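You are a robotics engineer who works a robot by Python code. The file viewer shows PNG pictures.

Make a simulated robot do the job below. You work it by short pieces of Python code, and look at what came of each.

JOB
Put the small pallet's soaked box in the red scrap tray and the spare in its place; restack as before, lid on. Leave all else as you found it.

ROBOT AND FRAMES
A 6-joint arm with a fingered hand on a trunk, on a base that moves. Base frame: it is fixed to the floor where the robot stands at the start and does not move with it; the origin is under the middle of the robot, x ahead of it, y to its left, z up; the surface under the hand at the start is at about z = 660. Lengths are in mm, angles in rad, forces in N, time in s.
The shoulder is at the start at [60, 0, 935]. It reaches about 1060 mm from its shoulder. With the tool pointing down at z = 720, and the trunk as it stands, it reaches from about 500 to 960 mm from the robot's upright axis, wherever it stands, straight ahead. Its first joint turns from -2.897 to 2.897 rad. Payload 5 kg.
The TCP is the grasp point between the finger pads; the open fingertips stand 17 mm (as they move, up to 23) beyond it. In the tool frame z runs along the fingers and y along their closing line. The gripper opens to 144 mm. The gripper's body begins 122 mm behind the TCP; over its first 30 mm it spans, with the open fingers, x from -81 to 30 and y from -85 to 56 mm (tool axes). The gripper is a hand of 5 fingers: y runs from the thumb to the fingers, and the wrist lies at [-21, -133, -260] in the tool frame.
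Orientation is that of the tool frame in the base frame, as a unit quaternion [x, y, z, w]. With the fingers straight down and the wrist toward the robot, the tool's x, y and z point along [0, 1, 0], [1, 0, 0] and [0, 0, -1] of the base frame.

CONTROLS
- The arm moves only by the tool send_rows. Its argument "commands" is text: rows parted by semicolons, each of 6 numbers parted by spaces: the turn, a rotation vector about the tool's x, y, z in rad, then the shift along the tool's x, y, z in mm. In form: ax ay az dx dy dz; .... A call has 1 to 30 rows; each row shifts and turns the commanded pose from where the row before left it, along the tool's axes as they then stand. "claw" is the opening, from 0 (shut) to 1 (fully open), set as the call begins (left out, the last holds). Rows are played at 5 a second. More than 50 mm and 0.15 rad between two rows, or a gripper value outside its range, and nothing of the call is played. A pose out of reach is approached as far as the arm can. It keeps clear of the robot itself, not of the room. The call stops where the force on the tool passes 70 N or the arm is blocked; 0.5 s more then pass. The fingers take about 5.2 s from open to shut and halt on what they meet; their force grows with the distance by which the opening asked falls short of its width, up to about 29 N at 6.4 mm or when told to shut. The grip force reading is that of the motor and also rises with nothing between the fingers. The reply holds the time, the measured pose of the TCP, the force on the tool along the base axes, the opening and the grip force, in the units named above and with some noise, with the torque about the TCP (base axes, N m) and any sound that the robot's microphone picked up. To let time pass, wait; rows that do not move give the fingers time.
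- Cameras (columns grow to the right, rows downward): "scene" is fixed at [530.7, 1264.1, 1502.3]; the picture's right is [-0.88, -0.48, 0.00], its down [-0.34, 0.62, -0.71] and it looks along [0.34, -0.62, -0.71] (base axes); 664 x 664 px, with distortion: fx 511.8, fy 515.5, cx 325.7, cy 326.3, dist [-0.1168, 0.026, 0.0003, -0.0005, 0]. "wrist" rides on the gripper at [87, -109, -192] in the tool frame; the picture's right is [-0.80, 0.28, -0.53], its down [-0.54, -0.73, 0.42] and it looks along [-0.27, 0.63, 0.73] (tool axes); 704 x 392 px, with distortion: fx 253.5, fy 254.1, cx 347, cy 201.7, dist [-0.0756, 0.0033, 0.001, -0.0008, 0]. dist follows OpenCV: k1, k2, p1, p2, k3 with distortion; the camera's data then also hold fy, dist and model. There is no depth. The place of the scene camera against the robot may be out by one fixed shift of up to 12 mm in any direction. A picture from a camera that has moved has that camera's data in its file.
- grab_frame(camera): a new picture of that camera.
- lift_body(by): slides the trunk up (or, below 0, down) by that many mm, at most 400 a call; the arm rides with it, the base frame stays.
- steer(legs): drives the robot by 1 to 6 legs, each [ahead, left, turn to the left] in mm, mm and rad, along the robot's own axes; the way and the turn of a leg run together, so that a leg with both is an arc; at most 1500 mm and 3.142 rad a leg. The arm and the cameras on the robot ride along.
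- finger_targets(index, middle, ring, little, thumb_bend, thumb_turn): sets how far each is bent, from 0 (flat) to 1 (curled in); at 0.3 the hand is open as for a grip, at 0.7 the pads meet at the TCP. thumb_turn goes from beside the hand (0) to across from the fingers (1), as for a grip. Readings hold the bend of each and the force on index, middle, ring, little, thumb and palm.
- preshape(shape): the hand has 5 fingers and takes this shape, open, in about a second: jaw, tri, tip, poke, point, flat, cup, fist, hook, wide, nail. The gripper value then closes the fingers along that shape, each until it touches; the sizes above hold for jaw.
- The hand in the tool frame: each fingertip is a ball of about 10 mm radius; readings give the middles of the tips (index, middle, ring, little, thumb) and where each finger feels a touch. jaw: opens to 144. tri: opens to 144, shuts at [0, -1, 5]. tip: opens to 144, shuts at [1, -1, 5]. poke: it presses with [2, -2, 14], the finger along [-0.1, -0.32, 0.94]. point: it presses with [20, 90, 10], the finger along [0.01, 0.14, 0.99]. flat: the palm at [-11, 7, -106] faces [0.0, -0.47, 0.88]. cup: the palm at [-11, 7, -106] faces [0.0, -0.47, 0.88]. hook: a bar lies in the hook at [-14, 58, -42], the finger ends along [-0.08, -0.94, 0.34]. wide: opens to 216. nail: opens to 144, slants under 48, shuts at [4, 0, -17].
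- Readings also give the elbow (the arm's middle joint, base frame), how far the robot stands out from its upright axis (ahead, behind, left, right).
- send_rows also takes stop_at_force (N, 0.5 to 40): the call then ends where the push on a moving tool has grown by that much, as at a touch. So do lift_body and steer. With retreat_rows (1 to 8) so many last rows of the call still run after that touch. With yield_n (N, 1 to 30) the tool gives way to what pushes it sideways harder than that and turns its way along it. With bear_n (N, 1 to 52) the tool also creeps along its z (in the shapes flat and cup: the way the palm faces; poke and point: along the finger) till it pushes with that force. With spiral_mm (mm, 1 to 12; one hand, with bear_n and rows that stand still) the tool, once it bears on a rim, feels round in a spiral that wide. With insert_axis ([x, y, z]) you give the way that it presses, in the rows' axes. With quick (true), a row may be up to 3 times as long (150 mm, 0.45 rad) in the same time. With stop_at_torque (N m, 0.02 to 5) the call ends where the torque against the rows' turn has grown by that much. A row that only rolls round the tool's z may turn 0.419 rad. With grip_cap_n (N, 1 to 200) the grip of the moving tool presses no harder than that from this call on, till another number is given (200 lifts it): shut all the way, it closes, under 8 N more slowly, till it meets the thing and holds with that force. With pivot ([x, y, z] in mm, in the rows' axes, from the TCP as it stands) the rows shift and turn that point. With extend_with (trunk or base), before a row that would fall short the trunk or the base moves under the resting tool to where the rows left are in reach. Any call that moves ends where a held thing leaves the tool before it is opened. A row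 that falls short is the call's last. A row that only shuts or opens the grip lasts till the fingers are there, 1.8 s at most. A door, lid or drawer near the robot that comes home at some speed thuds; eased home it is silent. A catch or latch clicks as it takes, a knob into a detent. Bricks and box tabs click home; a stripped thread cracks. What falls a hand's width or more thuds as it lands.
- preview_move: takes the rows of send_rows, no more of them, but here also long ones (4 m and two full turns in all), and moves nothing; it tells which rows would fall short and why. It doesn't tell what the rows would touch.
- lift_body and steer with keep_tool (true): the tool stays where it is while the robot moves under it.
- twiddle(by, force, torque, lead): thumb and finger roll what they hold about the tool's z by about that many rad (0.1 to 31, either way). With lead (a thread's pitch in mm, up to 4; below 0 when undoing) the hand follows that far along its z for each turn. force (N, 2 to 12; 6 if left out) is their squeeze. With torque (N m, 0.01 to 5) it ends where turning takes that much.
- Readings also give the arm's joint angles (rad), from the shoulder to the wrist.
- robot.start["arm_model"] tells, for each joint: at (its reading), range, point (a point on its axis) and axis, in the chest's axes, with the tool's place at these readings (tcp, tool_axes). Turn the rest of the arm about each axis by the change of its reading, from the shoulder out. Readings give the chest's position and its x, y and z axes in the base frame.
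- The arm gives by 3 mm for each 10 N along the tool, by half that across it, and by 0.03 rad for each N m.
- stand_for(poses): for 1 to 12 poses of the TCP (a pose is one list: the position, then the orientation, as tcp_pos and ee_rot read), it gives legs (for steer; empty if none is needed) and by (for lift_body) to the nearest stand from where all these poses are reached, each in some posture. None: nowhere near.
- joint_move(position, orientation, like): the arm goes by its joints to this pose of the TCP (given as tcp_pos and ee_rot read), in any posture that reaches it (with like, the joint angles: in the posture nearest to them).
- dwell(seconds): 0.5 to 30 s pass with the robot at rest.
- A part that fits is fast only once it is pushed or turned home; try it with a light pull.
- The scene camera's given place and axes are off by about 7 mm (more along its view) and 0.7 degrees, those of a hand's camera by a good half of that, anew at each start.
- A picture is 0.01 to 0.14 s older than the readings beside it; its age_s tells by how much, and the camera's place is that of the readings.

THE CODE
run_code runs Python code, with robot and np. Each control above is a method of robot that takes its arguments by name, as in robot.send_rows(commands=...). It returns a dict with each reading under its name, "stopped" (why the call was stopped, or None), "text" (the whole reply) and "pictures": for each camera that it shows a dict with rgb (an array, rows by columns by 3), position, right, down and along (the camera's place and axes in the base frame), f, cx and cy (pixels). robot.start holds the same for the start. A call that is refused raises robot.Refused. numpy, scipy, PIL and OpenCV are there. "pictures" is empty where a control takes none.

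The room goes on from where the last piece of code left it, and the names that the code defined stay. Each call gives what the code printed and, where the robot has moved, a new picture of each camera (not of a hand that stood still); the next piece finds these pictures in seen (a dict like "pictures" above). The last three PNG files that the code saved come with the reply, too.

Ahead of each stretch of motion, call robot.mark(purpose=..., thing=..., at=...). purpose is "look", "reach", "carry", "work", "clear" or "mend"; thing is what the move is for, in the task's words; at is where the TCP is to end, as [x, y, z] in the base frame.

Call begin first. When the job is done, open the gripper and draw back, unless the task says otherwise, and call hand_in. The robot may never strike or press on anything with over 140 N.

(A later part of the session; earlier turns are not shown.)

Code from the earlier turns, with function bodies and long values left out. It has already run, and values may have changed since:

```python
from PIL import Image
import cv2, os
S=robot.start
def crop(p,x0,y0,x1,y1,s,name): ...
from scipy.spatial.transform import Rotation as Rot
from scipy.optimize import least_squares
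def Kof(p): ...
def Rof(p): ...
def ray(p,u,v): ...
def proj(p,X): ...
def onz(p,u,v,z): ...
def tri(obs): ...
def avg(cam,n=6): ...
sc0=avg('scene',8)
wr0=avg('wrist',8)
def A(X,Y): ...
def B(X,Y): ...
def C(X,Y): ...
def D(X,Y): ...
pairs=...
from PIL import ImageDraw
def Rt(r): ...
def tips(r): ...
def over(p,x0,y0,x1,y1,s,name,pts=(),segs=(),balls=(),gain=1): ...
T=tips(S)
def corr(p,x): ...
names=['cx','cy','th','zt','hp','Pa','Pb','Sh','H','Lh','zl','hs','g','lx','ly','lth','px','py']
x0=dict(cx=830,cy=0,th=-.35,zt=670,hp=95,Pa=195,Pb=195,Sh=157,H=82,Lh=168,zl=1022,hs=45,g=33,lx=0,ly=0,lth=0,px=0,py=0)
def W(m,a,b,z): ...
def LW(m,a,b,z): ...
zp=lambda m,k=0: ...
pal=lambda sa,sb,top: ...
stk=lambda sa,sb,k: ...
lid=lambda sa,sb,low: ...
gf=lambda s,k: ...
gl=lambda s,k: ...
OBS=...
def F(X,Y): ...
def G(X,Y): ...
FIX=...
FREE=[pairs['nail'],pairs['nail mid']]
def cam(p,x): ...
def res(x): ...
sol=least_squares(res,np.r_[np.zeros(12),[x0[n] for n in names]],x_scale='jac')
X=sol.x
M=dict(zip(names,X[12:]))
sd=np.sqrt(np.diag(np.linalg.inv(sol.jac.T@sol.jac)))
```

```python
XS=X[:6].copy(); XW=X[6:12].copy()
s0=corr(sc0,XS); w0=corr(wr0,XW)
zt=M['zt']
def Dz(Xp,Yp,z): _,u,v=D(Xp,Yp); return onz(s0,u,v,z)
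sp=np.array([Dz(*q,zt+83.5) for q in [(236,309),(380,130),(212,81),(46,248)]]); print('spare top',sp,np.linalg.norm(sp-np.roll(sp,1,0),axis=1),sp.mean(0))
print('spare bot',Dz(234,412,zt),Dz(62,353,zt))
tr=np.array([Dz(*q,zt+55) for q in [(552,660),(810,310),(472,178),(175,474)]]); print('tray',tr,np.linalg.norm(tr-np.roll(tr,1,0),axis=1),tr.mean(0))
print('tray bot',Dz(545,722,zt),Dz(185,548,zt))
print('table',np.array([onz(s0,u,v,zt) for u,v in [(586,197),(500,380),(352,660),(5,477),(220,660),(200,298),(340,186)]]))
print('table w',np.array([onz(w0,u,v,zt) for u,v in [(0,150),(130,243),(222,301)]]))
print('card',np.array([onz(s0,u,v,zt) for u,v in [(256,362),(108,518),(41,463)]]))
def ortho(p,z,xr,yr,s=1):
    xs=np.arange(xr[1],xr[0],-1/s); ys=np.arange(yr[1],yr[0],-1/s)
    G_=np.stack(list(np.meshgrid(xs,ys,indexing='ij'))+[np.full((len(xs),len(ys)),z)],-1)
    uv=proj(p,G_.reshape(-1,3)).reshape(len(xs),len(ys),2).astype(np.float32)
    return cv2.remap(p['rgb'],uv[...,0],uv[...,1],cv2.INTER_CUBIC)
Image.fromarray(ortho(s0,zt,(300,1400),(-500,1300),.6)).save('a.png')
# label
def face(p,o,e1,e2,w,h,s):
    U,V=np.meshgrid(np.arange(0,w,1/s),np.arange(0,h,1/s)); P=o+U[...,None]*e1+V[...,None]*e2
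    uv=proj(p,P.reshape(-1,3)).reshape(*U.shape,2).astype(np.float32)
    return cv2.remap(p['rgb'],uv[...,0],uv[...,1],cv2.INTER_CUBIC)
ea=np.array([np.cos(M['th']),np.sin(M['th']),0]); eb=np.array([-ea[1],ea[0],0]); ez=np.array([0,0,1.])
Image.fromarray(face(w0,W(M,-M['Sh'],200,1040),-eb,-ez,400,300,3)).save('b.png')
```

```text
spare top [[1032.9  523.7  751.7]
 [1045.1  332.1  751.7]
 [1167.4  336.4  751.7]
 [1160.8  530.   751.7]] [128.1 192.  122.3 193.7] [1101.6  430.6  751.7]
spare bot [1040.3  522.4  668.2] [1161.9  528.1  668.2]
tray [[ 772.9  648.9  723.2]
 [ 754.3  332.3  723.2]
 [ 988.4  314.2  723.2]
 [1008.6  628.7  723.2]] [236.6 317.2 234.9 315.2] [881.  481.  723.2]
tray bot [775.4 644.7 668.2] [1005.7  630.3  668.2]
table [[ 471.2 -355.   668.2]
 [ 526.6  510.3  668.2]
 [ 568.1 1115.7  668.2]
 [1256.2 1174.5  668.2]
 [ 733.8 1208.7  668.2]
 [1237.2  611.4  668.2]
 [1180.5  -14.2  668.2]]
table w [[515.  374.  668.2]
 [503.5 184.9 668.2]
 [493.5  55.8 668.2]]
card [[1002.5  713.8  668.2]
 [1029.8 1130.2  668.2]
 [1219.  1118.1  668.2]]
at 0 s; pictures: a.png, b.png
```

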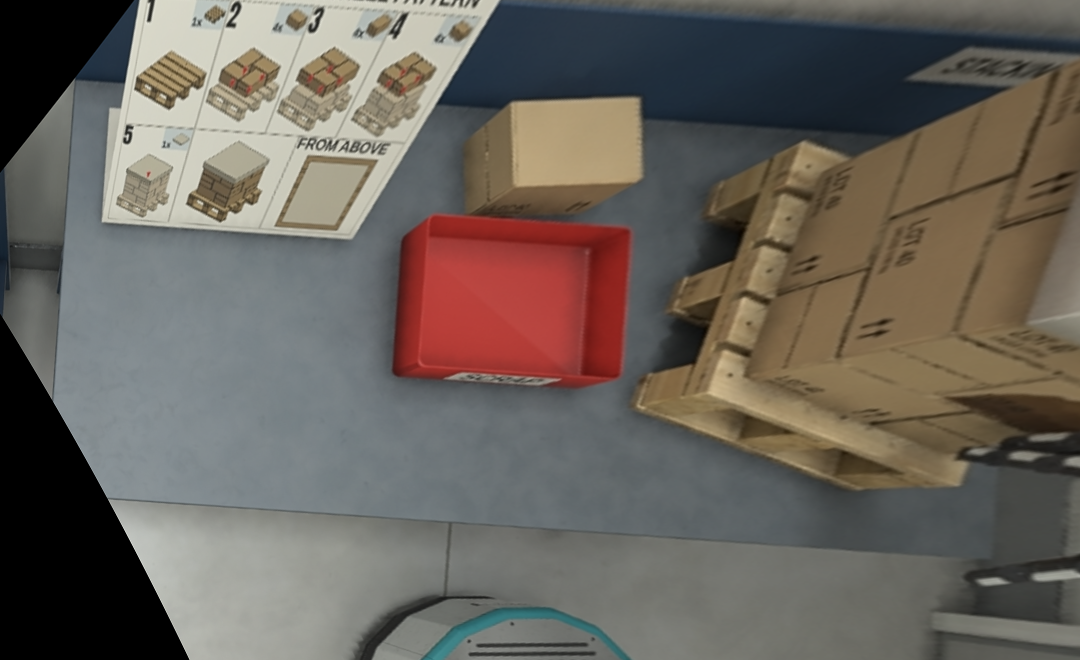

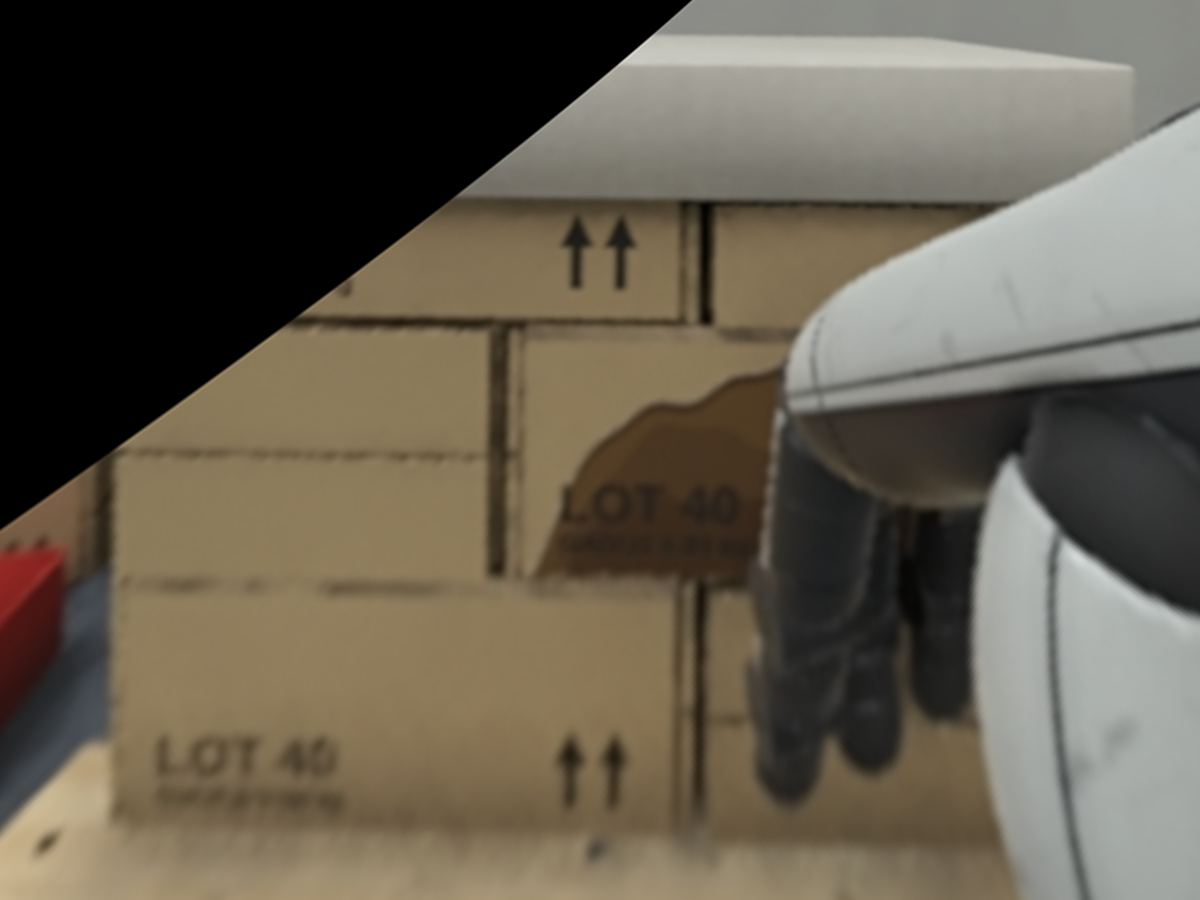

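```python
AM=S['arm_model']; q0=np.array(AM['at']); QR=np.array(AM['range']); JP=np.array(AM['point']); JA=np.array(AM['axis'])
R0=np.array(AM['tool_axes']).T; P0=np.array(AM['tcp']); JI=[0,1,3,4,5,6]
def rod(a,t):
    K=np.array([[0,-a[2],a[1]],[a[2],0,-a[0]],[-a[1],a[0],0]]); return np.eye(3)+np.sin(t)*K+(1-np.cos(t))*K@K
JA[JI]/=np.linalg.norm(JA[JI],axis=1)[:,None]
def fk(q):
    R=np.eye(3);t=np.zeros(3);ps=[];ax=[]
    for i in JI:
        ps.append(R@JP[i]+t);ax.append(R@JA[i])
        Ri=rod(JA[i],q[i]-q0[i]); t=t+R@(JP[i]-Ri@JP[i]); R=R@Ri
    return R@P0+t,R@R0,np.array(ps),np.array(ax)
def ik(p,R,q,it=60):
    q=np.array(q,float)
    for k in range(it):
        pp,RR,ps,ax=fk(q); e=np.r_[(p-pp)/300,Rot.from_matrix(R@RR.T).as_rotvec()]
        if np.linalg.norm(e)<1e-3: break
        J=np.r_[np.cross(ax,pp-ps).T/300,ax.T]
        d=J.T@np.linalg.solve(J@J.T+1e-3*np.eye(6),e); d*=min(1,.4/np.abs(d).max())
        q[JI]+=d; q=np.clip(q,QR[:,0],QR[:,1])
    pp,RR,ps,ax=fk(q);J=np.r_[np.cross(ax,pp-ps).T/300,ax.T]
    return q,np.linalg.norm(e),np.linalg.svd(J)[1][-1]
Rz=lambda t:rod([0,0,1],t)
RD=np.array([[0,1,0],[1,0,0],[0,0,-1.]]).T
def ori(yaw,pitch=0,roll=0):   # pitch 0: fingers down, pi/2: fingers ahead, thumb below
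    return Rz(yaw)@rod([0,1,0],-pitch)@RD@Rz(roll)
def interp(wp,ds=25,da=.08):
    out=[]
    for (p0,Ra),(p1,Rb) in zip(wp[:-1],wp[1:]):
        p0=np.array(p0,float);p1=np.array(p1,float);rv=Rot.from_matrix(Ra.T@Rb).as_rotvec()
        n=max(1,int(np.ceil(max(np.linalg.norm(p1-p0)/ds,np.linalg.norm(rv)/da))))
        out+=[(p0+(p1-p0)*k/n,Ra@Rot.from_rotvec(rv*k/n).as_matrix()) for k in range(1,n+1)]
    return out
def sim(wp,base,q,verbose=True):
    bx,by,bh,bz=base; Rb=Rz(bh); o=np.array([bx,by,bz]); worst=0; smin=9; 
    q,e,s=ik(Rb.T@(np.array(wp[0][0])-o),Rb.T@wp[0][1],q,200); worst=e
    if verbose: print('   start',np.round(q,2).tolist(),round(e,3),round(s,3))
    for a,b in zip(wp[:-1],wp[1:]):
        w=0;sm=9
        for p,R in interp([a,b],50,.15):
            q,e,s=ik(Rb.T@(p-o),Rb.T@R,q,25); w=max(w,e); sm=min(sm,s)
        if verbose:
            ps=fk(q)[2]@Rb.T+o; print('  ',np.array(b[0]),np.round(q,2).tolist(),round(w,3),round(sm,3),'elb',ps[2],'j6',ps[4],'j7',ps[5])
        worst=max(worst,w); smin=min(smin,sm)
    return q,worst,smin
th=M['th']; h=np.pi/2
gl_=W(M,-174,0,997)
for base in [(0,0,0,935),(0,350,0,935),(0,350,0,800),(100,400,0,800),(150,450,0,800)]:
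    print(base)
    sim([(gl_-60*ea,ori(th,h)),(gl_,ori(th,h)),(gl_+[0,0,80],ori(th,h)),([560,600,1077],ori(0,h)),([510,850,850],ori(0,h)),([510,850,688],ori(0,h)),([460,850,688],ori(0,h))],base,q0)
    sim([([900,430,900],ori(0)),([1101,490,740],ori(0)),([1101,490,900],ori(0)),(W(M,-98,0,1100),ori(th)),(W(M,-98,0,915),ori(th)),(W(M,-64,-98,1100),ori(th-h)),(W(M,-64,-98,995),ori(th-h))],base,q0)
wr0b=avg('wrist',30)
a=face(corr(wr0b,XW),W(M,-M['Sh'],25,890),-eb,-ez,90,45,12).astype(float).mean(2)
a=a-cv2.GaussianBlur(a,(0,0),30); a=a+3*(a-cv2.GaussianBlur(a,(0,0),10)); Image.fromarray(np.clip(128+a*9,0,255).astype(np.uint8)).save('a.png')
```

```text
11.2 1278.3]
   [743.5 -76.9 995. ] [-0.08, 1.09, 0.0, 0.11, -2.13, 2.86, 0.25] 0.315 0.017 elb [ 389.9   25.9 1064.9] j6 [ 756.5   55.1 1250.7] j7 [ 744.6    8.2 1200.1]
(0, 350, 0, 935)
   start [0.59, 0.46, 0.0, 2.33, 0.71, -2.39, 0.98] 0.0 0.218
   [674.6  53.3 997. ] [0.56, 0.54, 0.0, 2.15, 0.63, -2.23, 0.88] 0.0 0.247 elb [ 243.7  235.2 1217.5] j6 [423.2 124.1 863.6] j7 [475.6 104.6 905.8]
   [ 674.6   53.3 1077. ] [0.56, 0.35, 0.0, 2.17, 0.48, -1.96, 0.76] 0.0 0.298 elb [ 193.2  266.5 1254.5] j6 [423.2 124.1 943.6] j7 [475.6 104.6 985.8]
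   [ 560  600 1077] [-0.76, 0.15, 0.0, 2.46, 1.42, -2.27, 0.46] 0.049 0.205 elb [ 126.4  413.4 1279. ] j6 [299.7 578.7 943.6] j7 [355.6 578.7 985.8]
   [510 850 850] [-1.19, 1.04, 0.0, 1.72, 2.18, -2.76, 0.8] 0.0 0.159 elb [ 179.1  651.1 1081.7] j6 [249.7 828.7 716.6] j7 [305.6 828.7 758.8]
   [510 850 688] [-1.19, 1.47, 0.0, 1.37, 2.4, -2.86, 1.06] 0.111 0.14 elb [190.5 680.5 933.8] j6 [249.3 829.  554. ] j7 [306.7 824.4 593.8]
   [460 850 688] [-1.28, 1.55, 0.0, 1.31, 2.86, -2.86, 1.93] 0.871 0.149 elb [159.5 689.8 905.1] j6 [203.3 838.4 523.3] j7 [260.  812.2 555. ]
   start [-0.08, 0.89, 0.0, 0.7, -0.35, 1.06, -0.18] 0.0 0.16
   [1101  490  740] [-0.13, 1.42, 0.0, 0.17, -0.32, 0.95, -0.08] 0.463 0.0 elb [412.  396.  949.7] j6 [819.5 449.6 980. ] j7 [866.5 452.4 928.2]
   [1101  490  900] [-0.13, 1.25, 0.0, 0.17, -0.36, 1.12, -0.13] 0.52 0.012 elb [ 404.4  394.9 1010.3] j6 [ 800.8  446.8 1110.4] j7 [ 849.1  450.1 1059.8]
   [ 745.8   26.8 1100. ] [0.49, 0.69, 0.0, 0.52, -0.36, 1.53, -0.58] 0.414 0.012 elb [ 285.7  228.6 1182. ] j6 [ 613.3   53.4 1360.2] j7 [ 652.8   38.7 1304.3]
   [745.8  26.8 915. ] [0.49, 0.55, 0.0, 1.22, -0.11, 0.86, -0.42] 0.0 0.187 elb [ 251.8  246.7 1216.5] j6 [ 613.4   53.4 1175.3] j7 [ 652.9   38.6 1119.3]
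   [ 743.5  -76.9 1100. ] [0.39, 0.82, 0.0, 0.43, -1.22, 2.07, 0.77] 0.364 0.039 elb [ 324.1  240.8 1146.9] j6 [ 674.    96.9 1310.2] j7 [ 671.4   60.8 1250.2]
   [743.5 -76.9 995. ] [0.39, 1.15, 0.0, 0.03, -1.41, 2.26, 0.56] 0.316 0.052 elb [ 373.2  220.1 1042.4] j6 [ 711.7   80.4 1231.4] j7 [ 702.9   42.9 1172.9]
(0, 350, 0, 800)
   start [0.59, 0.09, 0.0, 2.34, 0.4, -1.84, 0.73] 0.0 0.305
   [674.6  53.3 997. ] [0.56, 0.23, 0.0, 2.16, 0.39, -1.78, 0.69] 0.0 0.323 elb [ 160.2  287.  1135.8] j6 [423.2 124.1 863.6] j7 [475.6 104.6 905.8]
   [ 674.6   53.3 1077. ] [0.56, 0.09, 0.0, 2.1, 0.28, -1.52, 0.61] 0.0 0.356 elb [ 119.5  312.2 1149.1] j6 [423.2 124.1 943.6] j7 [475.6 104.6 985.8]
   [ 560  600 1077] [-0.76, -0.17, 0.0, 2.38, 1.13, -1.76, -0.05] 0.0 0.284 elb [  43.9  334.8 1155.5] j6 [299.7 578.7 943.6] j7 [355.6 578.7 985.8]
   [510 850 850] [-1.19, 0.72, 0.0, 1.86, 1.9, -2.5, 0.42] 0.0 0.258 elb [ 156.   593.  1041.4] j6 [249.7 828.7 716.6] j7 [305.6 828.7 758.8]
   [510 850 688] [-1.19, 1.1, 0.0, 1.67, 2.23, -2.81, 0.87] 0.0 0.16 elb [182.5 659.6 924.4] j6 [249.7 828.7 554.6] j7 [305.6 828.7 596.8]
   [460 850 688] [-1.29, 1.1, 0.0, 1.71, 2.66, -2.86, 1.2] 0.337 0.14 elb [150.3 670.4 924.8] j6 [196.1 831.4 548.2] j7 [254.7 816.6 583.6]
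   start [-0.08, 1.08, 0.0, 0.03, -0.53, 1.63, -0.4] 0.096 0.06
   [1101  490  740] [-0.13, 1.34, 0.0, 0.03, -0.39, 1.25, -0.17] 0.527 0.061 elb [409.8 395.4 843.1] j6 [801.2 446.6 961.4] j7 [846.6 449.8 908.2]
   [1101  490  900] [-0.13, 1.18, 0.0, 0.03, -0.43, 1.41, -0.21] 0.659 0.061 elb [398.8 393.9 898.1] j6 [ 766.9  441.9 1076.9] j7 [ 813.6  446.4 1024.9]
   [ 745.8   26.8 1100. ] [0.49, 0.61, 0.0, 0.43, -0.39, 1.69, -0.58] 0.582 0.059 elb [ 265.6  239.1 1068.5] j6 [ 560.3   81.1 1309.3] j7 [ 603.5   67.3 1255.9]
   [745.8  26.8 915. ] [0.49, 0.59, 0.0, 0.83, -0.27, 1.28, -0.51] 0.14 0.059 elb [ 261.4  241.5 1072.7] j6 [ 613.4   53.4 1175.3] j7 [ 652.9   38.6 1119.3]
   [ 743.5  -76.9 1100. ] [0.39, 0.61, 0.0, 0.56, -1.14, 1.99, 0.83] 0.552 0.013 elb [ 278.1  260.9 1066.7] j6 [ 615.6  124.  1259.5] j7 [ 622.2   86.4 1200.7]
   [743.5 -76.9 995. ] [0.39, 0.94, 0.0, 0.16, -1.36, 2.25, 0.58] 0.519 0.012 elb [344.6 232.9 978.4] j6 [ 666.6  101.  1199.2] j7 [ 664.8   63.3 1140.2]
(100, 400, 0, 800)
   start [0.89, -0.01, 0.0, 2.46, 0.22, -1.94, 0.96] 0.0 0.287
   [674.6  53.3 997. ] [0.81, 0.12, 0.0, 2.3, 0.25, -1.88, 0.89] 0.0 0.302 elb [ 216.   340.4 1146.6] j6 [423.2 124.1 863.6] j7 [475.6 104.6 905.8]
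   [ 674.6   53.3 1077. ] [0.81, -0.03, 0.0, 2.24, 0.11, -1.61, 0.85] 0.0 0.336 elb [ 178.5  379.5 1155.1] j6 [423.2 124.1 943.6] j7 [475.6 104.6 985.8]
   [ 560  600 1077] [-0.91, -0.53, 0.0, 2.57, 1.23, -1.77, -0.19] 0.551 0.223 elb [  70.5  286.1 1125.6] j6 [307.2 588.3 975.7] j7 [ 360.8  585.3 1020.7]
   [510 850 850] [-1.36, 0.59, 0.0, 2.11, 2.42, -2.86, 0.83] 0.122 0.119 elb [ 206.7  624.6 1072. ] j6 [249.7 828.7 716.6] j7 [306.2 827.6 757.9]
   [510 850 688] [-1.36, 1.08, 0.0, 1.87, 2.86, -2.86, 2.06] 0.877 0.14 elb [229.9 722.7 931.8] j6 [254.7 835.6 536.3] j7 [313.8 816.7 568.7]
   [460 850 688] [-1.48, 1.04, 0.0, 1.92, 2.86, -2.86, 1.88] 0.733 0.141 elb [190.  723.  945.6] j6 [200.8 836.2 549.5] j7 [261.8 824.7 582. ]
   start [-0.02, 0.49, 0.0, 1.02, -0.33, 1.16, -0.3] 0.0 0.24
   [1101  490  740] [-0.09, 1.3, 0.0, 0.06, -0.41, 1.31, -0.26] 0.22 0.053 elb [509.5 429.6 857.1] j6 [900.7 463.  982.2] j7 [944.4 464.2 927.5]
   [1101  490  900] [-0.08, 1.12, 0.0, 0.06, -0.45, 1.5, -0.31] 0.37 0.053 elb [494.1 428.1 917.9] j6 [ 857.4  459.  1110. ] j7 [ 902.5  461.7 1056.5]
   [ 745.8   26.8 1100. ] [0.65, 0.5, 0.0, 0.54, -0.33, 1.72, -0.76] 0.297 0.018 elb [ 321.5  275.7 1091.9] j6 [ 587.7   72.2 1331.7] j7 [ 629.6   57.1 1277.7]
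   [745.8  26.8 915. ] [0.65, 0.37, 0.0, 1.16, -0.11, 1.18, -0.67] 0.001 0.016 elb [ 289.   300.7 1116.7] j6 [ 613.4   53.4 1175.2] j7 [ 652.9   38.6 1119.3]
   [ 743.5  -76.9 1100. ] [0.51, 0.86, 0.0, 0.03, -1.41, 2.4, 0.32] 0.444 0.0 elb [ 416.5  255.9 1000.2] j6 [ 675.4  111.  1286.1] j7 [ 677.3   73.7 1226.9]
   [743.5 -76.9 995. ] [0.51, 0.76, 0.0, 0.43, -1.28, 2.11, 0.57] 0.368 0.05 elb [ 396.   266.8 1030.7] j6 [ 715.7   87.5 1219. ] j7 [ 709.1   48.9 1160.9]
(150, 450, 0, 800)
   start [1.09, 0.03, 0.0, 2.41, 0.11, -2.03, 1.13] 0.0 0.299
   [674.6  53.3 997. ] [0.99, 0.14, 0.0, 2.28, 0.14, -1.95, 1.04] 0.0 0.312 elb [ 257.8  375.6 1145. ] j6 [423.2 124.1 863.6] j7 [475.6 104.6 905.8]
   [ 674.6   53.3 1077. ] [0.99, -0.01, 0.0, 2.21, 0.01, -1.69, 1.02] 0.0 0.344 elb [ 228.7  420.  1154.4] j6 [423.2 124.1 943.6] j7 [475.6 104.6 985.8]
   [ 560  600 1077] [-0.11, -1.47, 0.0, 2.57, -0.01, -0.71, 0.27] 1.237 0.0 elb [-136.1  411.7  876.1] j6 [ 209.4  449.5 1097.3] j7 [ 241.7  460.9 1158.5]
   [510 850 850] [-0.64, -1.47, 0.0, 2.57, 1.57, -2.86, 0.94] 3.329 0.0 elb [-70.3 243.2 876. ] j6 [ 209.4  449.6 1097.3] j7 [ 173.8  402.8 1135.3]
   [510 850 688] [-0.26, -1.47, 0.0, 2.57, -0.15, -1.18, 0.31] 3.466 0.0 elb [-126.2  359.1  876.1] j6 [ 209.4  449.6 1097.3] j7 [ 211.5  478.1 1161.3]
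   [460 850 688] [-0.57, -1.47, 0.0, 2.57, 0.22, -1.4, -0.08] 2.918 0.0 elb [-82.7 261.2 876. ] j6 [ 209.4  449.6 1097.3] j7 [ 198.6  456.  1166.2]
   start [0.07, 0.32, 0.0, 1.26, -0.24, 1.08, -0.38] 0.0 0.295
   [1101  490  740] [-0.03, 1.24, 0.0, 0.14, -0.38, 1.31, -0.33] 0.075 0.023 elb [556.4 458.4 879.1] j6 [951.6 468.3 995.6] j7 [994.  468.5 940. ]
   [1101  490  900] [-0.02, 1.05, 0.0, 0.14, -0.43, 1.49, -0.38] 0.231 0.022 elb [536.  457.8 941.6] j6 [ 903.   466.9 1128.8] j7 [ 947.5  468.2 1074.7]
   [ 745.8   26.8 1100. ] [0.78, 0.71, 0.0, 0.14, -0.42, 2.04, -0.97] 0.153 0.005 elb [ 396.   266.4 1041.7] j6 [ 598.3   67.6 1340.7] j7 [ 639.2   52.6 1285.8]
   [745.8  26.8 915. ] [0.86, 1.28, 0.0, 0.03, -1.29, 2.86, -2.23] 1.338 0.026 elb [438.3 184.8 864.7] j6 [ 691.1 -107.8 1007. ] j7 [680.9 -95.4 938.9]
   [ 743.5  -76.9 1100. ] [0.61, 0.61, 0.0, 0.49, -1.17, 2.05, 0.54] 1.547 0.026 elb [ 402.   315.1 1067.6] j6 [ 687.5  115.8 1288.1] j7 [ 687.3   76.8 1229.9]
   [743.5 -76.9 995. ] [0.61, 0.93, 0.0, 0.09, -1.41, 2.29, 0.27] 0.332 0.034 elb [461.2 273.1 979.5] j6 [ 731.3   83.6 1226.4] j7 [ 722.4   44.5 1168.9]
at 0 s; pictures: a.png
```

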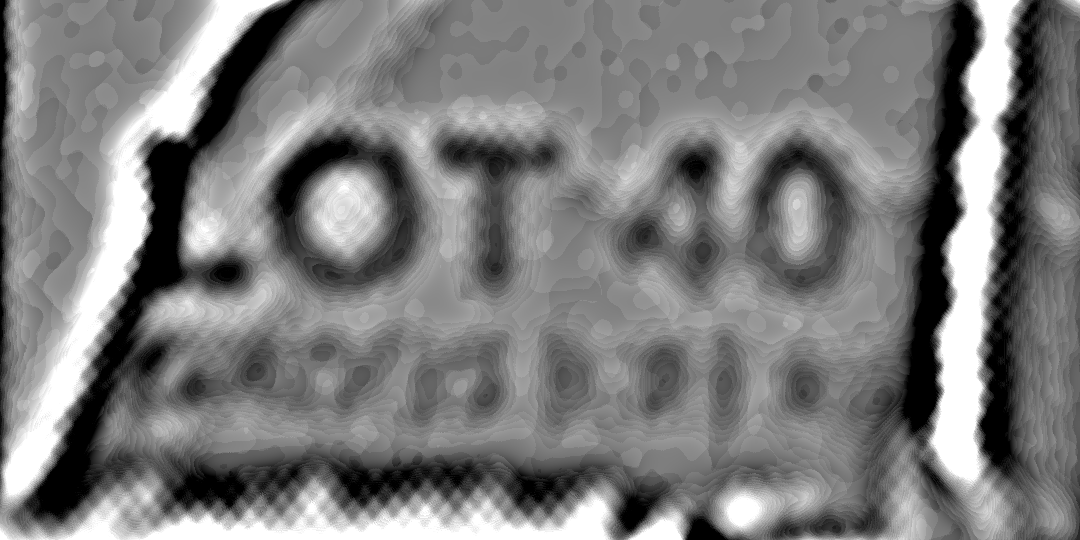

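```python
hp_=np.radians(86)
for base in [(-80,450,0,935),(-60,420,0,935),(-100,400,0,935)]:
    print(base)
    sim([([base[0]+539,base[1],842],ori(0)),(gl_-70*ea,ori(th,hp_)),(gl_,ori(th,hp_)),(gl_+[0,0,80],ori(th,hp_)),([540,500,1077],ori(-.1,hp_)),([515,870,850],ori(0,hp_)),([515,870,688],ori(0,hp_)),([470,870,688],ori(0,hp_))],base,q0)
for base in [(190,330,0,935),(190,330,0,1050)]:
    print(base)
    sim([([900,430,900],ori(0)),([1101,490,735],ori(0)),([1101,490,850],ori(0)),([800,400,900],ori(0)),(W(M,-260,0,950),ori(th)),(W(M,-98,0,915),ori(th)),(W(M,-98,0,1060),ori(th)),([640,500,1000],ori(0)),([640,500,735],ori(0)),([640,500,900],ori(0)),(W(M,-54,-98,1060),ori(th-h)),(W(M,-54,-98,985),ori(th-h)),(W(M,-280,-98,1010),ori(th-h)),([640,320,1000],ori(-h-.1)),([640,320,720],ori(-h-.1))],base,q0)
```

```text
(-80, 450, 0, 935)
   start [0.06, -0.17, 0.0, 2.31, -0.0, 0.41, -0.25] 0.0 0.144
   [609.   77.7 997. ] [0.7, 0.56, 0.0, 2.02, 2.22, 1.96, -3.0] 0.613 0.044 elb [ 149.5  307.6 1213.8] j6 [343.5 146.1 888.1] j7 [398.6 125.6 926.2]
   [674.6  53.3 997. ] [0.65, 0.69, 0.0, 1.78, 2.33, 1.81, -3.0] 0.574 0.379 elb [ 182.5  295.7 1183.7] j6 [410.5 123.2 886.9] j7 [465.6 102.8 925. ]
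   [ 674.6   53.3 1077. ] [0.64, 0.54, 0.0, 1.79, 2.41, 1.62, -3.0] 0.477 0.412 elb [ 151.9  320.  1218.3] j6 [412.2 125.  965.3] j7 [ 467.3  104.5 1003.4]
   [ 540  500 1077] [-0.13, -0.05, 0.0, 2.57, 2.71, 1.9, -3.0] 0.902 0.262 elb [   1.1  452.3 1290.5] j6 [270.6 486.4 980.7] j7 [ 328.1  481.3 1020.4]
   [515 870 850] [-0.98, 0.74, 0.0, 2.12, 2.86, 2.28, -3.0] 1.452 0.2 elb [ 127.1  671.9 1170.8] j6 [210.9 798.2 787.6] j7 [268.7 821.1 819.8]
   [515 870 688] [-1.05, 1.13, 0.0, 1.91, 2.86, 2.36, -3.0] 1.516 0.294 elb [ 147.5  740.7 1052.5] j6 [189.2 812.9 648.9] j7 [248.6 839.5 674.7]
   [470 870 688] [-1.24, 0.99, 0.0, 2.14, 2.86, 2.25, -3.0] 1.644 0.284 elb [  81.4  750.1 1096.4] j6 [ 95.1 790.2 686.5] j7 [146.7 834.8 702.5]
(-60, 420, 0, 935)
   start [0.06, -0.17, 0.0, 2.31, -0.0, 0.41, -0.25] 0.0 0.144
   [609.   77.7 997. ] [0.68, 0.5, 0.0, 2.13, 2.2, 2.03, -3.0] 0.673 0.04 elb [ 158.3  292.  1227. ] j6 [342.3 144.6 889. ] j7 [397.4 124.2 927.1]
   [674.6  53.3 997. ] [0.63, 0.62, 0.0, 1.9, 2.31, 1.88, -3.0] 0.633 0.352 elb [ 191.8  279.8 1200.1] j6 [409.4 122.1 887.8] j7 [464.5 101.6 925.9]
   [ 674.6   53.3 1077. ] [0.62, 0.47, 0.0, 1.91, 2.41, 1.68, -3.0] 0.531 0.387 elb [ 156.8  306.6 1233.8] j6 [411.5 124.3 966. ] j7 [ 466.6  103.8 1004.1]
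   [ 540  500 1077] [-0.21, -0.11, 0.0, 2.57, 2.75, 1.9, -3.0] 0.992 0.26 elb [  -0.6  419.5 1291.2] j6 [283.3 480.1 998.6] j7 [ 338.6  476.2 1041.4]
   [515 870 850] [-1.2, 0.48, 0.0, 2.36, 2.86, 1.93, -3.0] 1.726 0.202 elb [  70.6  604.4 1231. ] j6 [127.9 753.2 851. ] j7 [172.6 802.9 871.6]
   [515 870 688] [-1.2, 1.02, 0.0, 2.04, 2.86, 2.2, -3.0] 1.699 0.308 elb [ 117.   718.9 1087.8] j6 [144.4 788.5 682.5] j7 [196.5 831.5 701.1]
   [470 870 688] [-1.43, 0.87, 0.0, 2.31, 2.86, 2.11, -3.0] 1.908 0.279 elb [  42.3  712.7 1132.6] j6 [ 45.9 736.  721.2] j7 [ 84.5 794.  728.3]
(-100, 400, 0, 935)
   start [0.06, -0.17, 0.0, 2.31, -0.0, 0.41, -0.25] 0.0 0.144
   [609.   77.7 997. ] [0.59, 0.53, 0.0, 2.06, 2.3, 1.97, -3.0] 0.678 0.035 elb [ 137.4  280.8 1219.7] j6 [342.2 144.5 889.1] j7 [397.3 124.  927.2]
   [674.6  53.3 997. ] [0.55, 0.66, 0.0, 1.83, 2.41, 1.82, -3.0] 0.639 0.371 elb [ 170.8  268.9 1190.1] j6 [409.3 121.9 887.9] j7 [464.4 101.4 926. ]
   [ 674.6   53.3 1077. ] [0.55, 0.51, 0.0, 1.83, 2.49, 1.62, -3.0] 0.546 0.405 elb [ 136.7  291.2 1224.2] j6 [411.1 123.9 966.3] j7 [ 466.2  103.4 1004.4]
   [ 540  500 1077] [-0.27, 0.03, 0.0, 2.51, 2.84, 1.91, -3.0] 0.983 0.281 elb [   5.7  412.6 1287.9] j6 [261.4 484.6 972.9] j7 [ 319.9  478.8 1011. ]
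   [515 870 850] [-1.11, 0.59, 0.0, 2.18, 2.86, 1.92, -3.0] 1.624 0.267 elb [  62.   605.6 1206.8] j6 [143.5 769.  837.3] j7 [191.8 813.9 861.1]
   [515 870 688] [-1.09, 1.1, 0.0, 1.86, 2.86, 2.18, -3.0] 1.597 0.342 elb [ 112.1  694.9 1062.3] j6 [164.8 796.7 666.4] j7 [219.7 833.2 689.9]
   [470 870 688] [-1.24, 0.99, 0.0, 2.05, 2.86, 2.15, -3.0] 1.691 0.32 elb [  61.7  700.4 1095.7] j6 [ 87.2 775.1 691.2] j7 [136.  822.3 708.2]
(190, 330, 0, 935)
   start [-0.15, 0.25, 0.0, 1.68, -0.34, 0.67, 0.09] 0.0 0.263
   [1101  490  735] [-0.19, 1.06, 0.0, 0.81, -0.39, 0.76, 0.11] 0.001 0.193 elb [ 570.6  391.8 1075.5] j6 [967.4 468.7 995.2] j7 [1009.6  468.7  939.3]
   [1101  490  850] [-0.19, 1.01, 0.0, 0.61, -0.43, 1.04, -0.03] 0.0 0.135 elb [ 563.4  390.4 1091.6] j6 [ 967.5  468.7 1110.2] j7 [1009.7  468.7 1054.3]
   [800 400 900] [-0.12, -0.03, 0.0, 2.02, -0.3, 0.6, 0.06] 0.0 0.22 elb [ 278.2  332.9 1290. ] j6 [ 666.6  378.7 1160.3] j7 [ 708.8  378.7 1104.4]
   [594.   83.3 950. ] [0.8, -0.4, 0.0, 2.23, 0.16, 0.88, -0.89] 0.0 0.214 elb [ 179.   402.4 1276.4] j6 [ 461.6  109.8 1210.3] j7 [ 501.1   95.1 1154.3]
   [745.8  26.8 915. ] [0.65, 0.06, 0.0, 1.88, 0.13, 0.7, -0.68] 0.0 0.259 elb [ 297.2  293.2 1286.1] j6 [ 613.4   53.4 1175.3] j7 [ 652.9   38.6 1119.4]
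   [ 745.8   26.8 1060. ] [0.65, 0.02, 0.0, 1.57, -0.08, 1.1, -0.66] 0.0 0.302 elb [ 286.1  301.7 1288.2] j6 [ 613.4   53.4 1320.3] j7 [ 652.9   38.6 1264.3]
   [ 640  500 1000] [-0.53, -0.44, 0.0, 2.13, -0.68, 1.06, 0.4] 0.0 0.273 elb [ 150.3  272.1 1272.2] j6 [ 506.6  478.7 1260.3] j7 [ 548.8  478.7 1204.3]
   [640 500 735] [-0.52, -0.08, 0.0, 2.55, -1.37, 0.37, 1.6] 0.001 0.128 elb [ 258.4  334.7 1291. ] j6 [506.6 478.7 995.3] j7 [548.8 478.7 939.4]
   [640 500 900] [-0.53, -0.39, 0.0, 2.34, -0.71, 0.78, 0.64] 0.001 0.157 elb [ 164.8  280.5 1277.4] j6 [ 506.6  478.7 1160.3] j7 [ 548.8  478.7 1104.4]
   [ 752.9  -80.4 1060. ] [0.48, 0.47, 0.0, 0.98, -1.27, 1.94, 0.77] 0.001 0.215 elb [ 422.4  238.9 1232.8] j6 [ 779.2   52.1 1320.2] j7 [ 764.5   12.6 1264.2]
   [752.9 -80.4 985. ] [0.48, 0.44, 0.0, 1.21, -1.17, 1.72, 0.99] 0.0 0.247 elb [ 414.3  243.1 1238.6] j6 [ 779.4   52.  1245.3] j7 [ 764.7   12.5 1189.3]
   [ 541.1   -1.6 1010. ] [0.56, -0.21, 0.0, 1.93, -1.13, 1.59, 1.02] 0.0 0.312 elb [ 218.4  348.9 1289.3] j6 [ 567.6  130.8 1270.3] j7 [ 552.9   91.3 1214.4]
   [ 640  320 1000] [-0.32, -0.13, 0.0, 1.87, -1.28, 2.06, 1.31] 0.0 0.382 elb [ 241.5  327.  1291.1] j6 [ 632.1  454.8 1260.3] j7 [ 627.9  412.9 1204.3]
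   [640 320 720] [-0.32, 0.21, 0.0, 2.24, -1.03, 1.28, 2.07] 0.0 0.411 elb [ 356.4  364.5 1272.9] j6 [632.1 454.8 980.3] j7 [627.9 412.9 924.4]
(190, 330, 0, 1050)
   start [-0.15, 0.37, 0.0, 1.81, -0.38, 0.38, 0.3] 0.0 0.156
   [1101  490  735] [-0.19, 1.21, 0.0, 0.81, -0.39, 0.57, 0.22] 0.001 0.153 elb [ 588.   395.2 1138.4] j6 [967.4 468.7 995.3] j7 [1009.6  468.7  939.4]
   [1101  490  850] [-0.19, 1.06, 0.0, 0.8, -0.39, 0.76, 0.11] 0.0 0.192 elb [ 570.7  391.8 1190.2] j6 [ 967.6  468.7 1110.3] j7 [1009.8  468.7 1054.4]
   [800 400 900] [-0.12, 0.12, 0.0, 2.15, -0.38, 0.27, 0.33] 0.0 0.106 elb [ 331.3  339.2 1396.5] j6 [ 666.6  378.8 1160.3] j7 [ 708.8  378.7 1104.3]
   [594.   83.3 950. ] [0.8, -0.28, 0.0, 2.43, 0.47, 0.55, -1.06] 0.0 0.099 elb [ 207.8  372.5 1401.1] j6 [ 461.6  109.8 1210.3] j7 [ 501.1   95.1 1154.3]
   [745.8  26.8 915. ] [0.65, 0.19, 0.0, 2.02, 0.43, 0.4, -0.85] 0.0 0.155 elb [ 333.3  265.8 1390.2] j6 [ 613.4   53.3 1175.3] j7 [ 652.9   38.6 1119.3]
   [ 745.8   26.8 1060. ] [0.65, 0.04, 0.0, 1.83, 0.08, 0.78, -0.66] 0.0 0.2 elb [ 291.6  297.4 1402.2] j6 [ 613.4   53.4 1320.3] j7 [ 652.9   38.6 1264.3]
   [ 640  500 1000] [-0.53, -0.37, 0.0, 2.37, -0.72, 0.74, 0.68] 0.0 0.199 elb [ 169.4  283.2 1393.9] j6 [ 506.6  478.7 1260.3] j7 [ 548.8  478.7 1204.3]
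   [640 500 735] [-0.52, 0.3, 0.0, 2.55, -2.42, 0.48, 2.65] 0.001 0.117 elb [ 372.   400.5 1376.8] j6 [506.7 478.7 995.3] j7 [548.8 478.7 939.4]
   [640 500 900] [-0.53, -0.21, 0.0, 2.51, -1.0, 0.46, 1.16] 0.0 0.116 elb [ 219.4  312.2 1404.5] j6 [ 506.6  478.7 1160.3] j7 [ 548.8  478.7 1104.4]
   [ 752.9  -80.4 1060. ] [0.48, 0.44, 0.0, 1.3, -1.14, 1.62, 1.09] 0.0 0.188 elb [ 415.4  242.6 1352.9] j6 [ 779.3   52.1 1320.2] j7 [ 764.6   12.5 1264.3]
   [752.9 -80.4 985. ] [0.48, 0.48, 0.0, 1.43, -1.11, 1.45, 1.27] 0.0 0.307 elb [ 425.3  237.4 1345.6] j6 [ 779.4   52.  1245.3] j7 [ 764.7   12.5 1189.4]
   [ 541.1   -1.6 1010. ] [0.56, -0.15, 0.0, 2.15, -1.09, 1.31, 1.32] 0.0 0.35 elb [ 237.5  336.9 1405.9] j6 [ 567.6  130.8 1270.3] j7 [ 552.9   91.3 1214.4]
   [ 640  320 1000] [-0.32, -0.06, 0.0, 2.09, -1.12, 1.73, 1.64] 0.0 0.437 elb [ 265.7  334.9 1405.8] j6 [ 632.1  454.8 1260.3] j7 [ 627.9  412.9 1204.3]
   [640 320 720] [-0.32, 0.5, 0.0, 2.23, -1.07, 1.03, 2.38] 0.0 0.374 elb [ 443.8  393.1 1341.6] j6 [632.1 454.8 980.3] j7 [627.9 412.9 924.4]
at 0 s; pictures: none, as the robot has not moved
```

```python
qL=np.array([0.56,0.54,0,2.15,0.63,-2.23,0.88])
for base in [(0,400,0,935),(-60,420,0,935),(-100,450,0,935),(-60,420,0,800)]:
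    print(base)
    sim([(gl_-70*ea,ori(th,hp_)),(gl_,ori(th,hp_)),(gl_+[0,0,80],ori(th,hp_)),([560,500,1077],ori(-.1,hp_)),([515,870,850],ori(0.05,hp_)),([515,860,688],ori(0.05,hp_)),([470,860,688],ori(0.05,hp_))],base,qL)
base=(-60,420,0,935);o=np.array([base[0],base[1],base[3]])
q1,e,s=ik(gl_-90*ea-o,ori(th,hp_),qL,100)
for t in np.linspace(0,1,9):
    p,R,_,_=fk(q0+(q1-q0)*t); print(p+o,p+o+R@[-16,95,6],p+o+R@[0,-85,6])
```

```text
(0, 400, 0, 935)
   start [0.71, 0.42, 0.0, 2.31, 0.47, -2.18, 0.91] 0.001 0.267
   [674.6  53.3 997. ] [0.65, 0.53, 0.0, 2.1, 0.43, -2.03, 0.82] 0.0 0.294 elb [ 228.3  270.  1220.5] j6 [415.1 127.1 882.1] j7 [470.1 106.6 920.3]
   [ 674.6   53.3 1077. ] [0.65, 0.35, 0.0, 2.11, 0.31, -1.79, 0.74] 0.0 0.337 elb [ 184.4  303.7 1254.4] j6 [415.1 127.1 962.1] j7 [ 470.1  106.6 1000.3]
   [ 560  500 1077] [-0.43, -0.11, 0.0, 2.57, 1.12, -2.03, 0.4] 0.287 0.229 elb [  59.3  399.5 1291.2] j6 [323.1 520.7 998.8] j7 [ 376.6  512.6 1043.2]
   [515 870 850] [-1.16, 0.94, 0.0, 1.88, 2.05, -2.62, 0.77] 0.177 0.168 elb [ 181.7  683.1 1112.4] j6 [247.5 835.3 735.1] j7 [306.1 838.2 773.3]
   [515 860 688] [-1.16, 1.36, 0.0, 1.6, 2.3, -2.86, 1.11] 0.0 0.141 elb [202.5 723.6 969.9] j6 [247.5 825.2 573.1] j7 [306.1 828.2 611.3]
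   [470 860 688] [-1.25, 1.36, 0.0, 1.64, 2.61, -2.86, 1.34] 0.243 0.141 elb [170.5 735.9 970.7] j6 [200.4 826.1 569.7] j7 [260.5 817.8 604.5]
(-60, 420, 0, 935)
   start [0.65, 0.52, 0.0, 2.12, 0.44, -2.04, 0.83] 0.0 0.316
   [674.6  53.3 997. ] [0.61, 0.64, 0.0, 1.9, 0.39, -1.89, 0.75] 0.0 0.343 elb [ 197.1  280.3 1196.4] j6 [415.1 127.1 882.1] j7 [470.1 106.6 920.3]
   [ 674.6   53.3 1077. ] [0.61, 0.48, 0.0, 1.9, 0.29, -1.68, 0.69] 0.0 0.38 elb [ 160.3  306.3 1231.9] j6 [415.1 127.1 962.1] j7 [ 470.1  106.6 1000.3]
   [ 560  500 1077] [-0.29, 0.03, 0.0, 2.54, 0.97, -1.97, 0.44] 0.0 0.238 elb [  47.9  433.9 1287.6] j6 [290.3 505.6 962.1] j7 [ 348.7  499.8 1000.3]
   [515 870 850] [-1.03, 0.95, 0.0, 1.85, 1.84, -2.52, 0.7] 0.0 0.204 elb [ 158.6  686.4 1108.9] j6 [247.5 835.3 735.1] j7 [306.1 838.2 773.3]
   [515 860 688] [-1.02, 1.37, 0.0, 1.57, 2.06, -2.73, 0.99] 0.0 0.198 elb [184.3 722.1 967. ] j6 [247.5 825.2 573.1] j7 [306.1 828.2 611.3]
   [470 860 688] [-1.11, 1.36, 0.0, 1.64, 2.31, -2.86, 1.18] 0.04 0.136 elb [157.7 736.1 972.9] j6 [202.4 825.3 573.1] j7 [261.5 826.5 610.6]
(-100, 450, 0, 935)
   start [0.65, 0.61, 0.0, 1.96, 0.38, -1.93, 0.79] 0.001 0.356
   [674.6  53.3 997. ] [0.62, 0.73, 0.0, 1.71, 0.33, -1.77, 0.72] 0.0 0.382 elb [ 176.1  296.1 1172.2] j6 [415.1 127.1 882.1] j7 [470.1 106.6 920.3]
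   [ 674.6   53.3 1077. ] [0.62, 0.59, 0.0, 1.72, 0.25, -1.59, 0.67] 0.0 0.415 elb [ 145.5  317.8 1208.6] j6 [415.1 127.1 962.1] j7 [ 470.1  106.6 1000.3]
   [ 560  500 1077] [-0.17, 0.11, 0.0, 2.45, 0.85, -1.92, 0.48] 0.0 0.263 elb [  35.1  462.4 1282.8] j6 [290.3 505.7 962.1] j7 [ 348.7  499.8 1000.3]
   [515 870 850] [-0.93, 0.95, 0.0, 1.86, 1.72, -2.48, 0.69] 0.0 0.221 elb [ 145.   698.1 1109.9] j6 [247.5 835.3 735.1] j7 [306.1 838.2 773.3]
   [515 860 688] [-0.92, 1.37, 0.0, 1.57, 1.93, -2.7, 0.98] 0.0 0.211 elb [175.1 730.9 967.7] j6 [247.4 825.3 573.1] j7 [306.1 828.2 611.3]
   [470 860 688] [-1.0, 1.35, 0.0, 1.66, 2.2, -2.86, 1.19] 0.02 0.134 elb [151.5 746.7 974.4] j6 [202.4 825.3 573.1] j7 [261.3 827.3 611. ]
(-60, 420, 0, 800)
   start [0.65, 0.22, 0.0, 2.11, 0.23, -1.63, 0.71] 0.0 0.365
   [674.6  53.3 997. ] [0.61, 0.38, 0.0, 1.88, 0.23, -1.54, 0.65] 0.0 0.384 elb [ 136.5  323.  1114.2] j6 [415.1 127.1 882.1] j7 [470.1 106.6 920.3]
   [ 674.6   53.3 1077. ] [0.61, 0.27, 0.0, 1.82, 0.13, -1.32, 0.62] 0.0 0.41 elb [ 107.5  343.4 1130.7] j6 [415.1 127.1 962.1] j7 [ 470.1  106.6 1000.3]
   [ 560  500 1077] [-0.29, -0.29, 0.0, 2.43, 0.75, -1.42, 0.06] 0.0 0.307 elb [ -61.2  401.6 1150.5] j6 [290.3 505.7 962.1] j7 [ 348.7  499.8 1000.3]
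   [515 870 850] [-1.03, 0.62, 0.0, 1.97, 1.61, -2.25, 0.35] 0.0 0.278 elb [ 121.1  623.6 1065.3] j6 [247.5 835.3 735.1] j7 [306.1 838.2 773.3]
   [515 860 688] [-1.02, 1.01, 0.0, 1.84, 1.9, -2.58, 0.79] 0.0 0.232 elb [166.6 693.1 955. ] j6 [247.5 825.3 573.1] j7 [306.1 828.2 611.3]
   [470 860 688] [-1.11, 0.99, 0.0, 1.91, 2.1, -2.7, 0.92] 0.0 0.185 elb [141.3 703.2 961.9] j6 [202.4 825.3 573.1] j7 [261.1 828.2 611.3]
[477.8 417.2 843.6] [572.8 401.2 837.6] [392.8 417.2 837.6]
[541.4 364.6 852. ] [632.8 336.6 865.2] [460.  375.2 829.1]
[591.2 307.7 869.3] [674.3 270.2 901. ] [517.8 326.5 830.3]
[625.1 250.2 893.2] [696.2 206.6 941.8] [563.2 274.  839.7]
[642.6 196.2 920.8] [699.4 150.4 984. ] [594.3 221.5 855.3]
[644.9 149.9 948.7] [ 686.7  105.9 1023.8] [610.8 173.  874.1]
[634.4 114.8 973.2] [ 661.9   76.3 1057.3] [613.9 132.4 892.4]
[614.8  92.9 990.5] [ 630.2   62.9 1080.9] [605.9 102.5 906.2]
[590.2  84.7 997. ] [ 596.4   65.3 1091.4] [590.3  84.6 911.8]
at 0 s; pictures: none, as the robot has not moved
```

```python
def show(r,full=False):
    ks=['stopped','time_s','tcp_pos','ee_rot','force','moment','finger_gap','grip_force','finger forces','joint angles','robot x, y, heading','chest position']
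    if full: print(r['text'])
    else: print({k:r.get(k) for k in ks}); print({k:v for k,v in r.items() if k not in S})
robot.mark(purpose='reach',thing='lid',at=[float(v) for v in gl_])
r=robot.steer(legs=[[-80,480,0]]); show(r,True)
r1=r; wr1=avg('wrist'); sc1=avg('scene')
crop(wr1,0,0,704,392,2,'a.png')
```

```text
time_s: 3.0
tcp_pos: [461.6, 475.1, 844.3]
ee_rot: [0.707, 0.707, -0.001, 0.001]
force: [-0.3, -0.2, 0.0]
moment: [0.04, 0.02, 0.01]
finger_gap: 143.7
grip_force: 0.0
shape: jaw
bend: [0.3, 0.3, 0.3, 0.3, 0.3, 0.97]
finger forces: [0.0, 0.0, 0.1, 0.0, 0.0, 0.0]
fingertips: [[8.8, 81.1, 5.4], [-15.7, 81.7, 6.0], [-38.9, 83.0, 0.1], [-60.9, 80.0, -25.8], [-0.4, -83.4, 3.2]]
joint angles: [0.068, -0.171, 0.0, 2.307, 0.007, 0.421, -0.267]
elbow: [-40.3, 480.8, 1290.3]
trunk travel left (down, up): [-344.0, 246.0]
robot x, y, heading: [-78.8, 477.0, -0.003]
stands out: [647.0, 319.0, 319.0, 319.0]
chest position: [-77.6, 478.4, 935.4]
chest axes: [[1.0, -0.0021, -0.0005], [0.0021, 1.0, -0.0001], [0.0005, 0.0001, 1.0]]
at 3 s; pictures: scene, wrist, a.png
```

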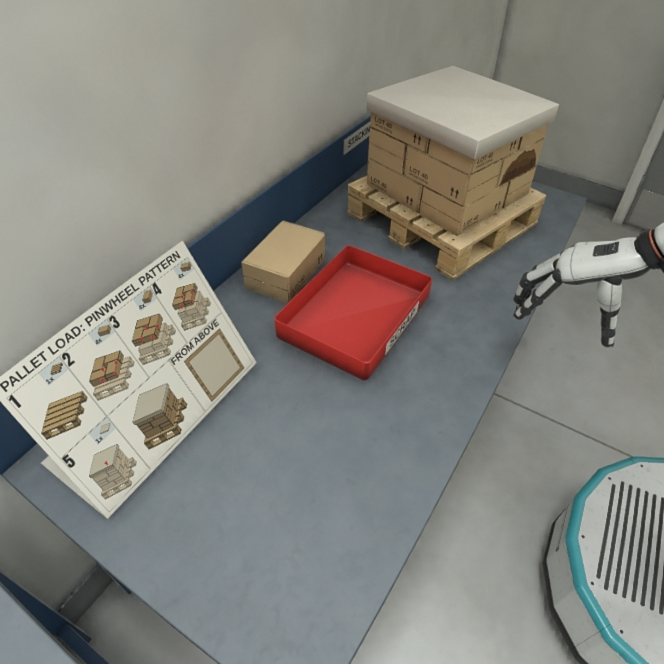

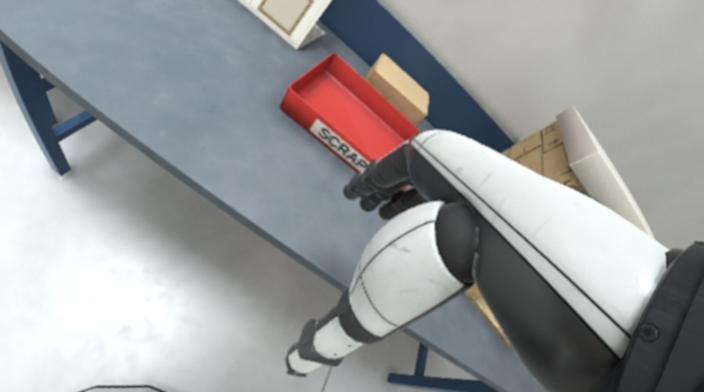

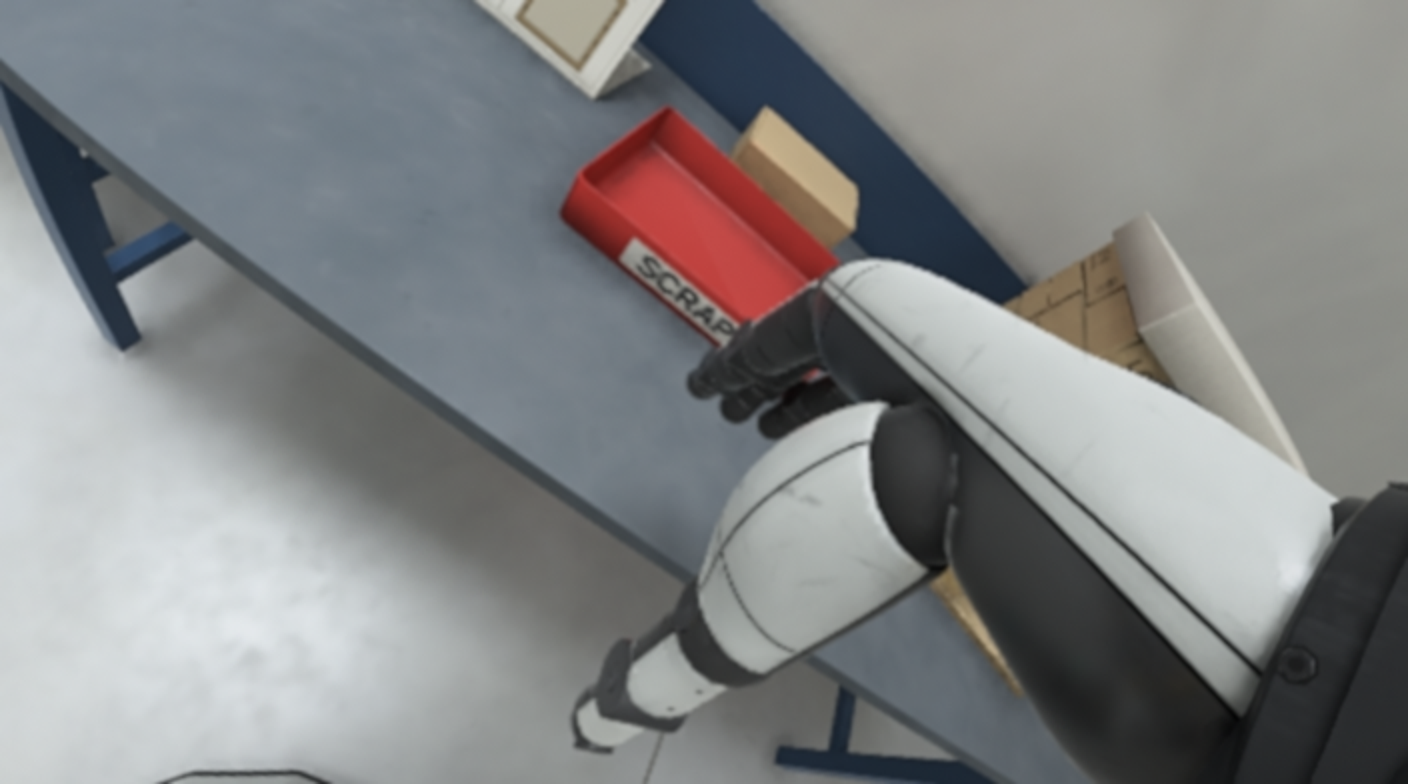

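```python
def chest(r): return np.array(r['chest position']),np.array(r['chest axes']).T
def ikw(r,p,R,q):
    o,Rc=chest(r); return ik(Rc.T@(np.array(p)-o),Rc.T@R,q,150)
def toP(p,m=None):
    m=m or M; d=np.array(p)-[m['cx'],m['cy'],0]; return d@Rz(m['th'])
pre=gl_-100*ea; Rl=ori(th,hp_)
q1,e,s=ikw(r,pre,Rl,qL); o,Rc=chest(r); qa=np.array(r['joint angles'])
amax=-1e9
for t in np.linspace(0,1,21):
    p,R,_,_=fk(qa+(q1-qa)*t)
    for v in([-16,100,10],[20,90,16],[-50,90,10],[0,-90,14]): amax=max(amax,toP(o+Rc@(p+R@v))[0])
print(amax,q1,e)
assert amax<-215
r=robot.joint_move(position=pre.tolist(),orientation=Rot.from_matrix(Rl).as_quat().tolist(),like=q1.tolist()); show(r)
r2=r; wr2=avg('wrist'); sc2=avg('scene')
def boxsegs(f):
    c=[(-1,-1),(-1,1),(1,1),(1,-1)]; s=[]
    for i in range(4):
        s+=[(f(*c[i],0),f(*c[i-1],0)),(f(*c[i],1),f(*c[i-1],1)),(f(*c[i],0),f(*c[i],1))]
    return s
def segsM(m): return boxsegs(lambda a,b,k:lid(a,b,k)(m))+boxsegs(lambda a,b,k:stk(a,b,2*k)(m))+boxsegs(lambda a,b,k:pal(a,b,k)(m))
over(corr(wr2,XW),0,0,704,392,2,'a.png',segs=segsM(M))
over(corr(sc1,XS),500,210,664,360,7,'b.png',balls=tips(r1),gain=1.3)
over(corr(sc2,XS),490,40,664,220,6,'c.png',balls=tips(r2),gain=1.3)
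```

```text
-186.58580706236714 [ 0.7  0.6  0.   2.   0.3 -2.   0.9] 0.0006263590288229979
Traceback (most recent call last):
  File "code11", line 14, in <module>
    assert amax<-215
           ^^^^^^^^^
AssertionError
at 3 s; pictures: none, as the robot has not moved
```

```python
pre=gl_-150*ea
q1,e,s=ikw(r,pre,Rl,qL)
amax=-1e9
for t in np.linspace(0,1,21):
    p,R,_,_=fk(qa+(q1-qa)*t)
    for v in([-16,100,10],[20,90,16],[-50,90,10],[0,-90,14]): amax=max(amax,toP(o+Rc@(p+R@v))[0])
print(amax,q1,e)
assert amax<-215
r=robot.joint_move(position=pre.tolist(),orientation=Rot.from_matrix(Rl).as_quat().tolist(),like=q1.tolist()); show(r)
r2=r; wr2=avg('wrist'); sc2=avg('scene')
def boxsegs(f):
    c=[(-1,-1),(-1,1),(1,1),(1,-1)]; s=[]
    for i in range(4):
        s+=[(f(*c[i],0),f(*c[i-1],0)),(f(*c[i],1),f(*c[i-1],1)),(f(*c[i],0),f(*c[i],1))]
    return s
def segsM(m): return boxsegs(lambda a,b,k:lid(a,b,k)(m))+boxsegs(lambda a,b,k:stk(a,b,2*k)(m))+boxsegs(lambda a,b,k:pal(a,b,k)(m))
over(corr(wr2,XW),0,0,704,392,2,'a.png',segs=segsM(M))
over(corr(sc1,XS),500,210,664,360,7,'b.png',balls=tips(r1),gain=1.3)
over(corr(sc2,XS),490,40,664,220,6,'c.png',balls=tips(r2),gain=1.3)
```

```text
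-215.22922029843957 [ 0.8  0.5  0.   2.2  0.4 -2.1  0.9] 0.0005793256742708387
Traceback (most recent call last):
  File "code12", line 10, in <module>
    r=robot.joint_move(position=pre.tolist(),orientation=Rot.from_matrix(Rl).as_quat().tolist(),like=q1.tolist()); show(r)
Refused: it found no way there; nothing moved
at 3 s; pictures: scene, wrist
```

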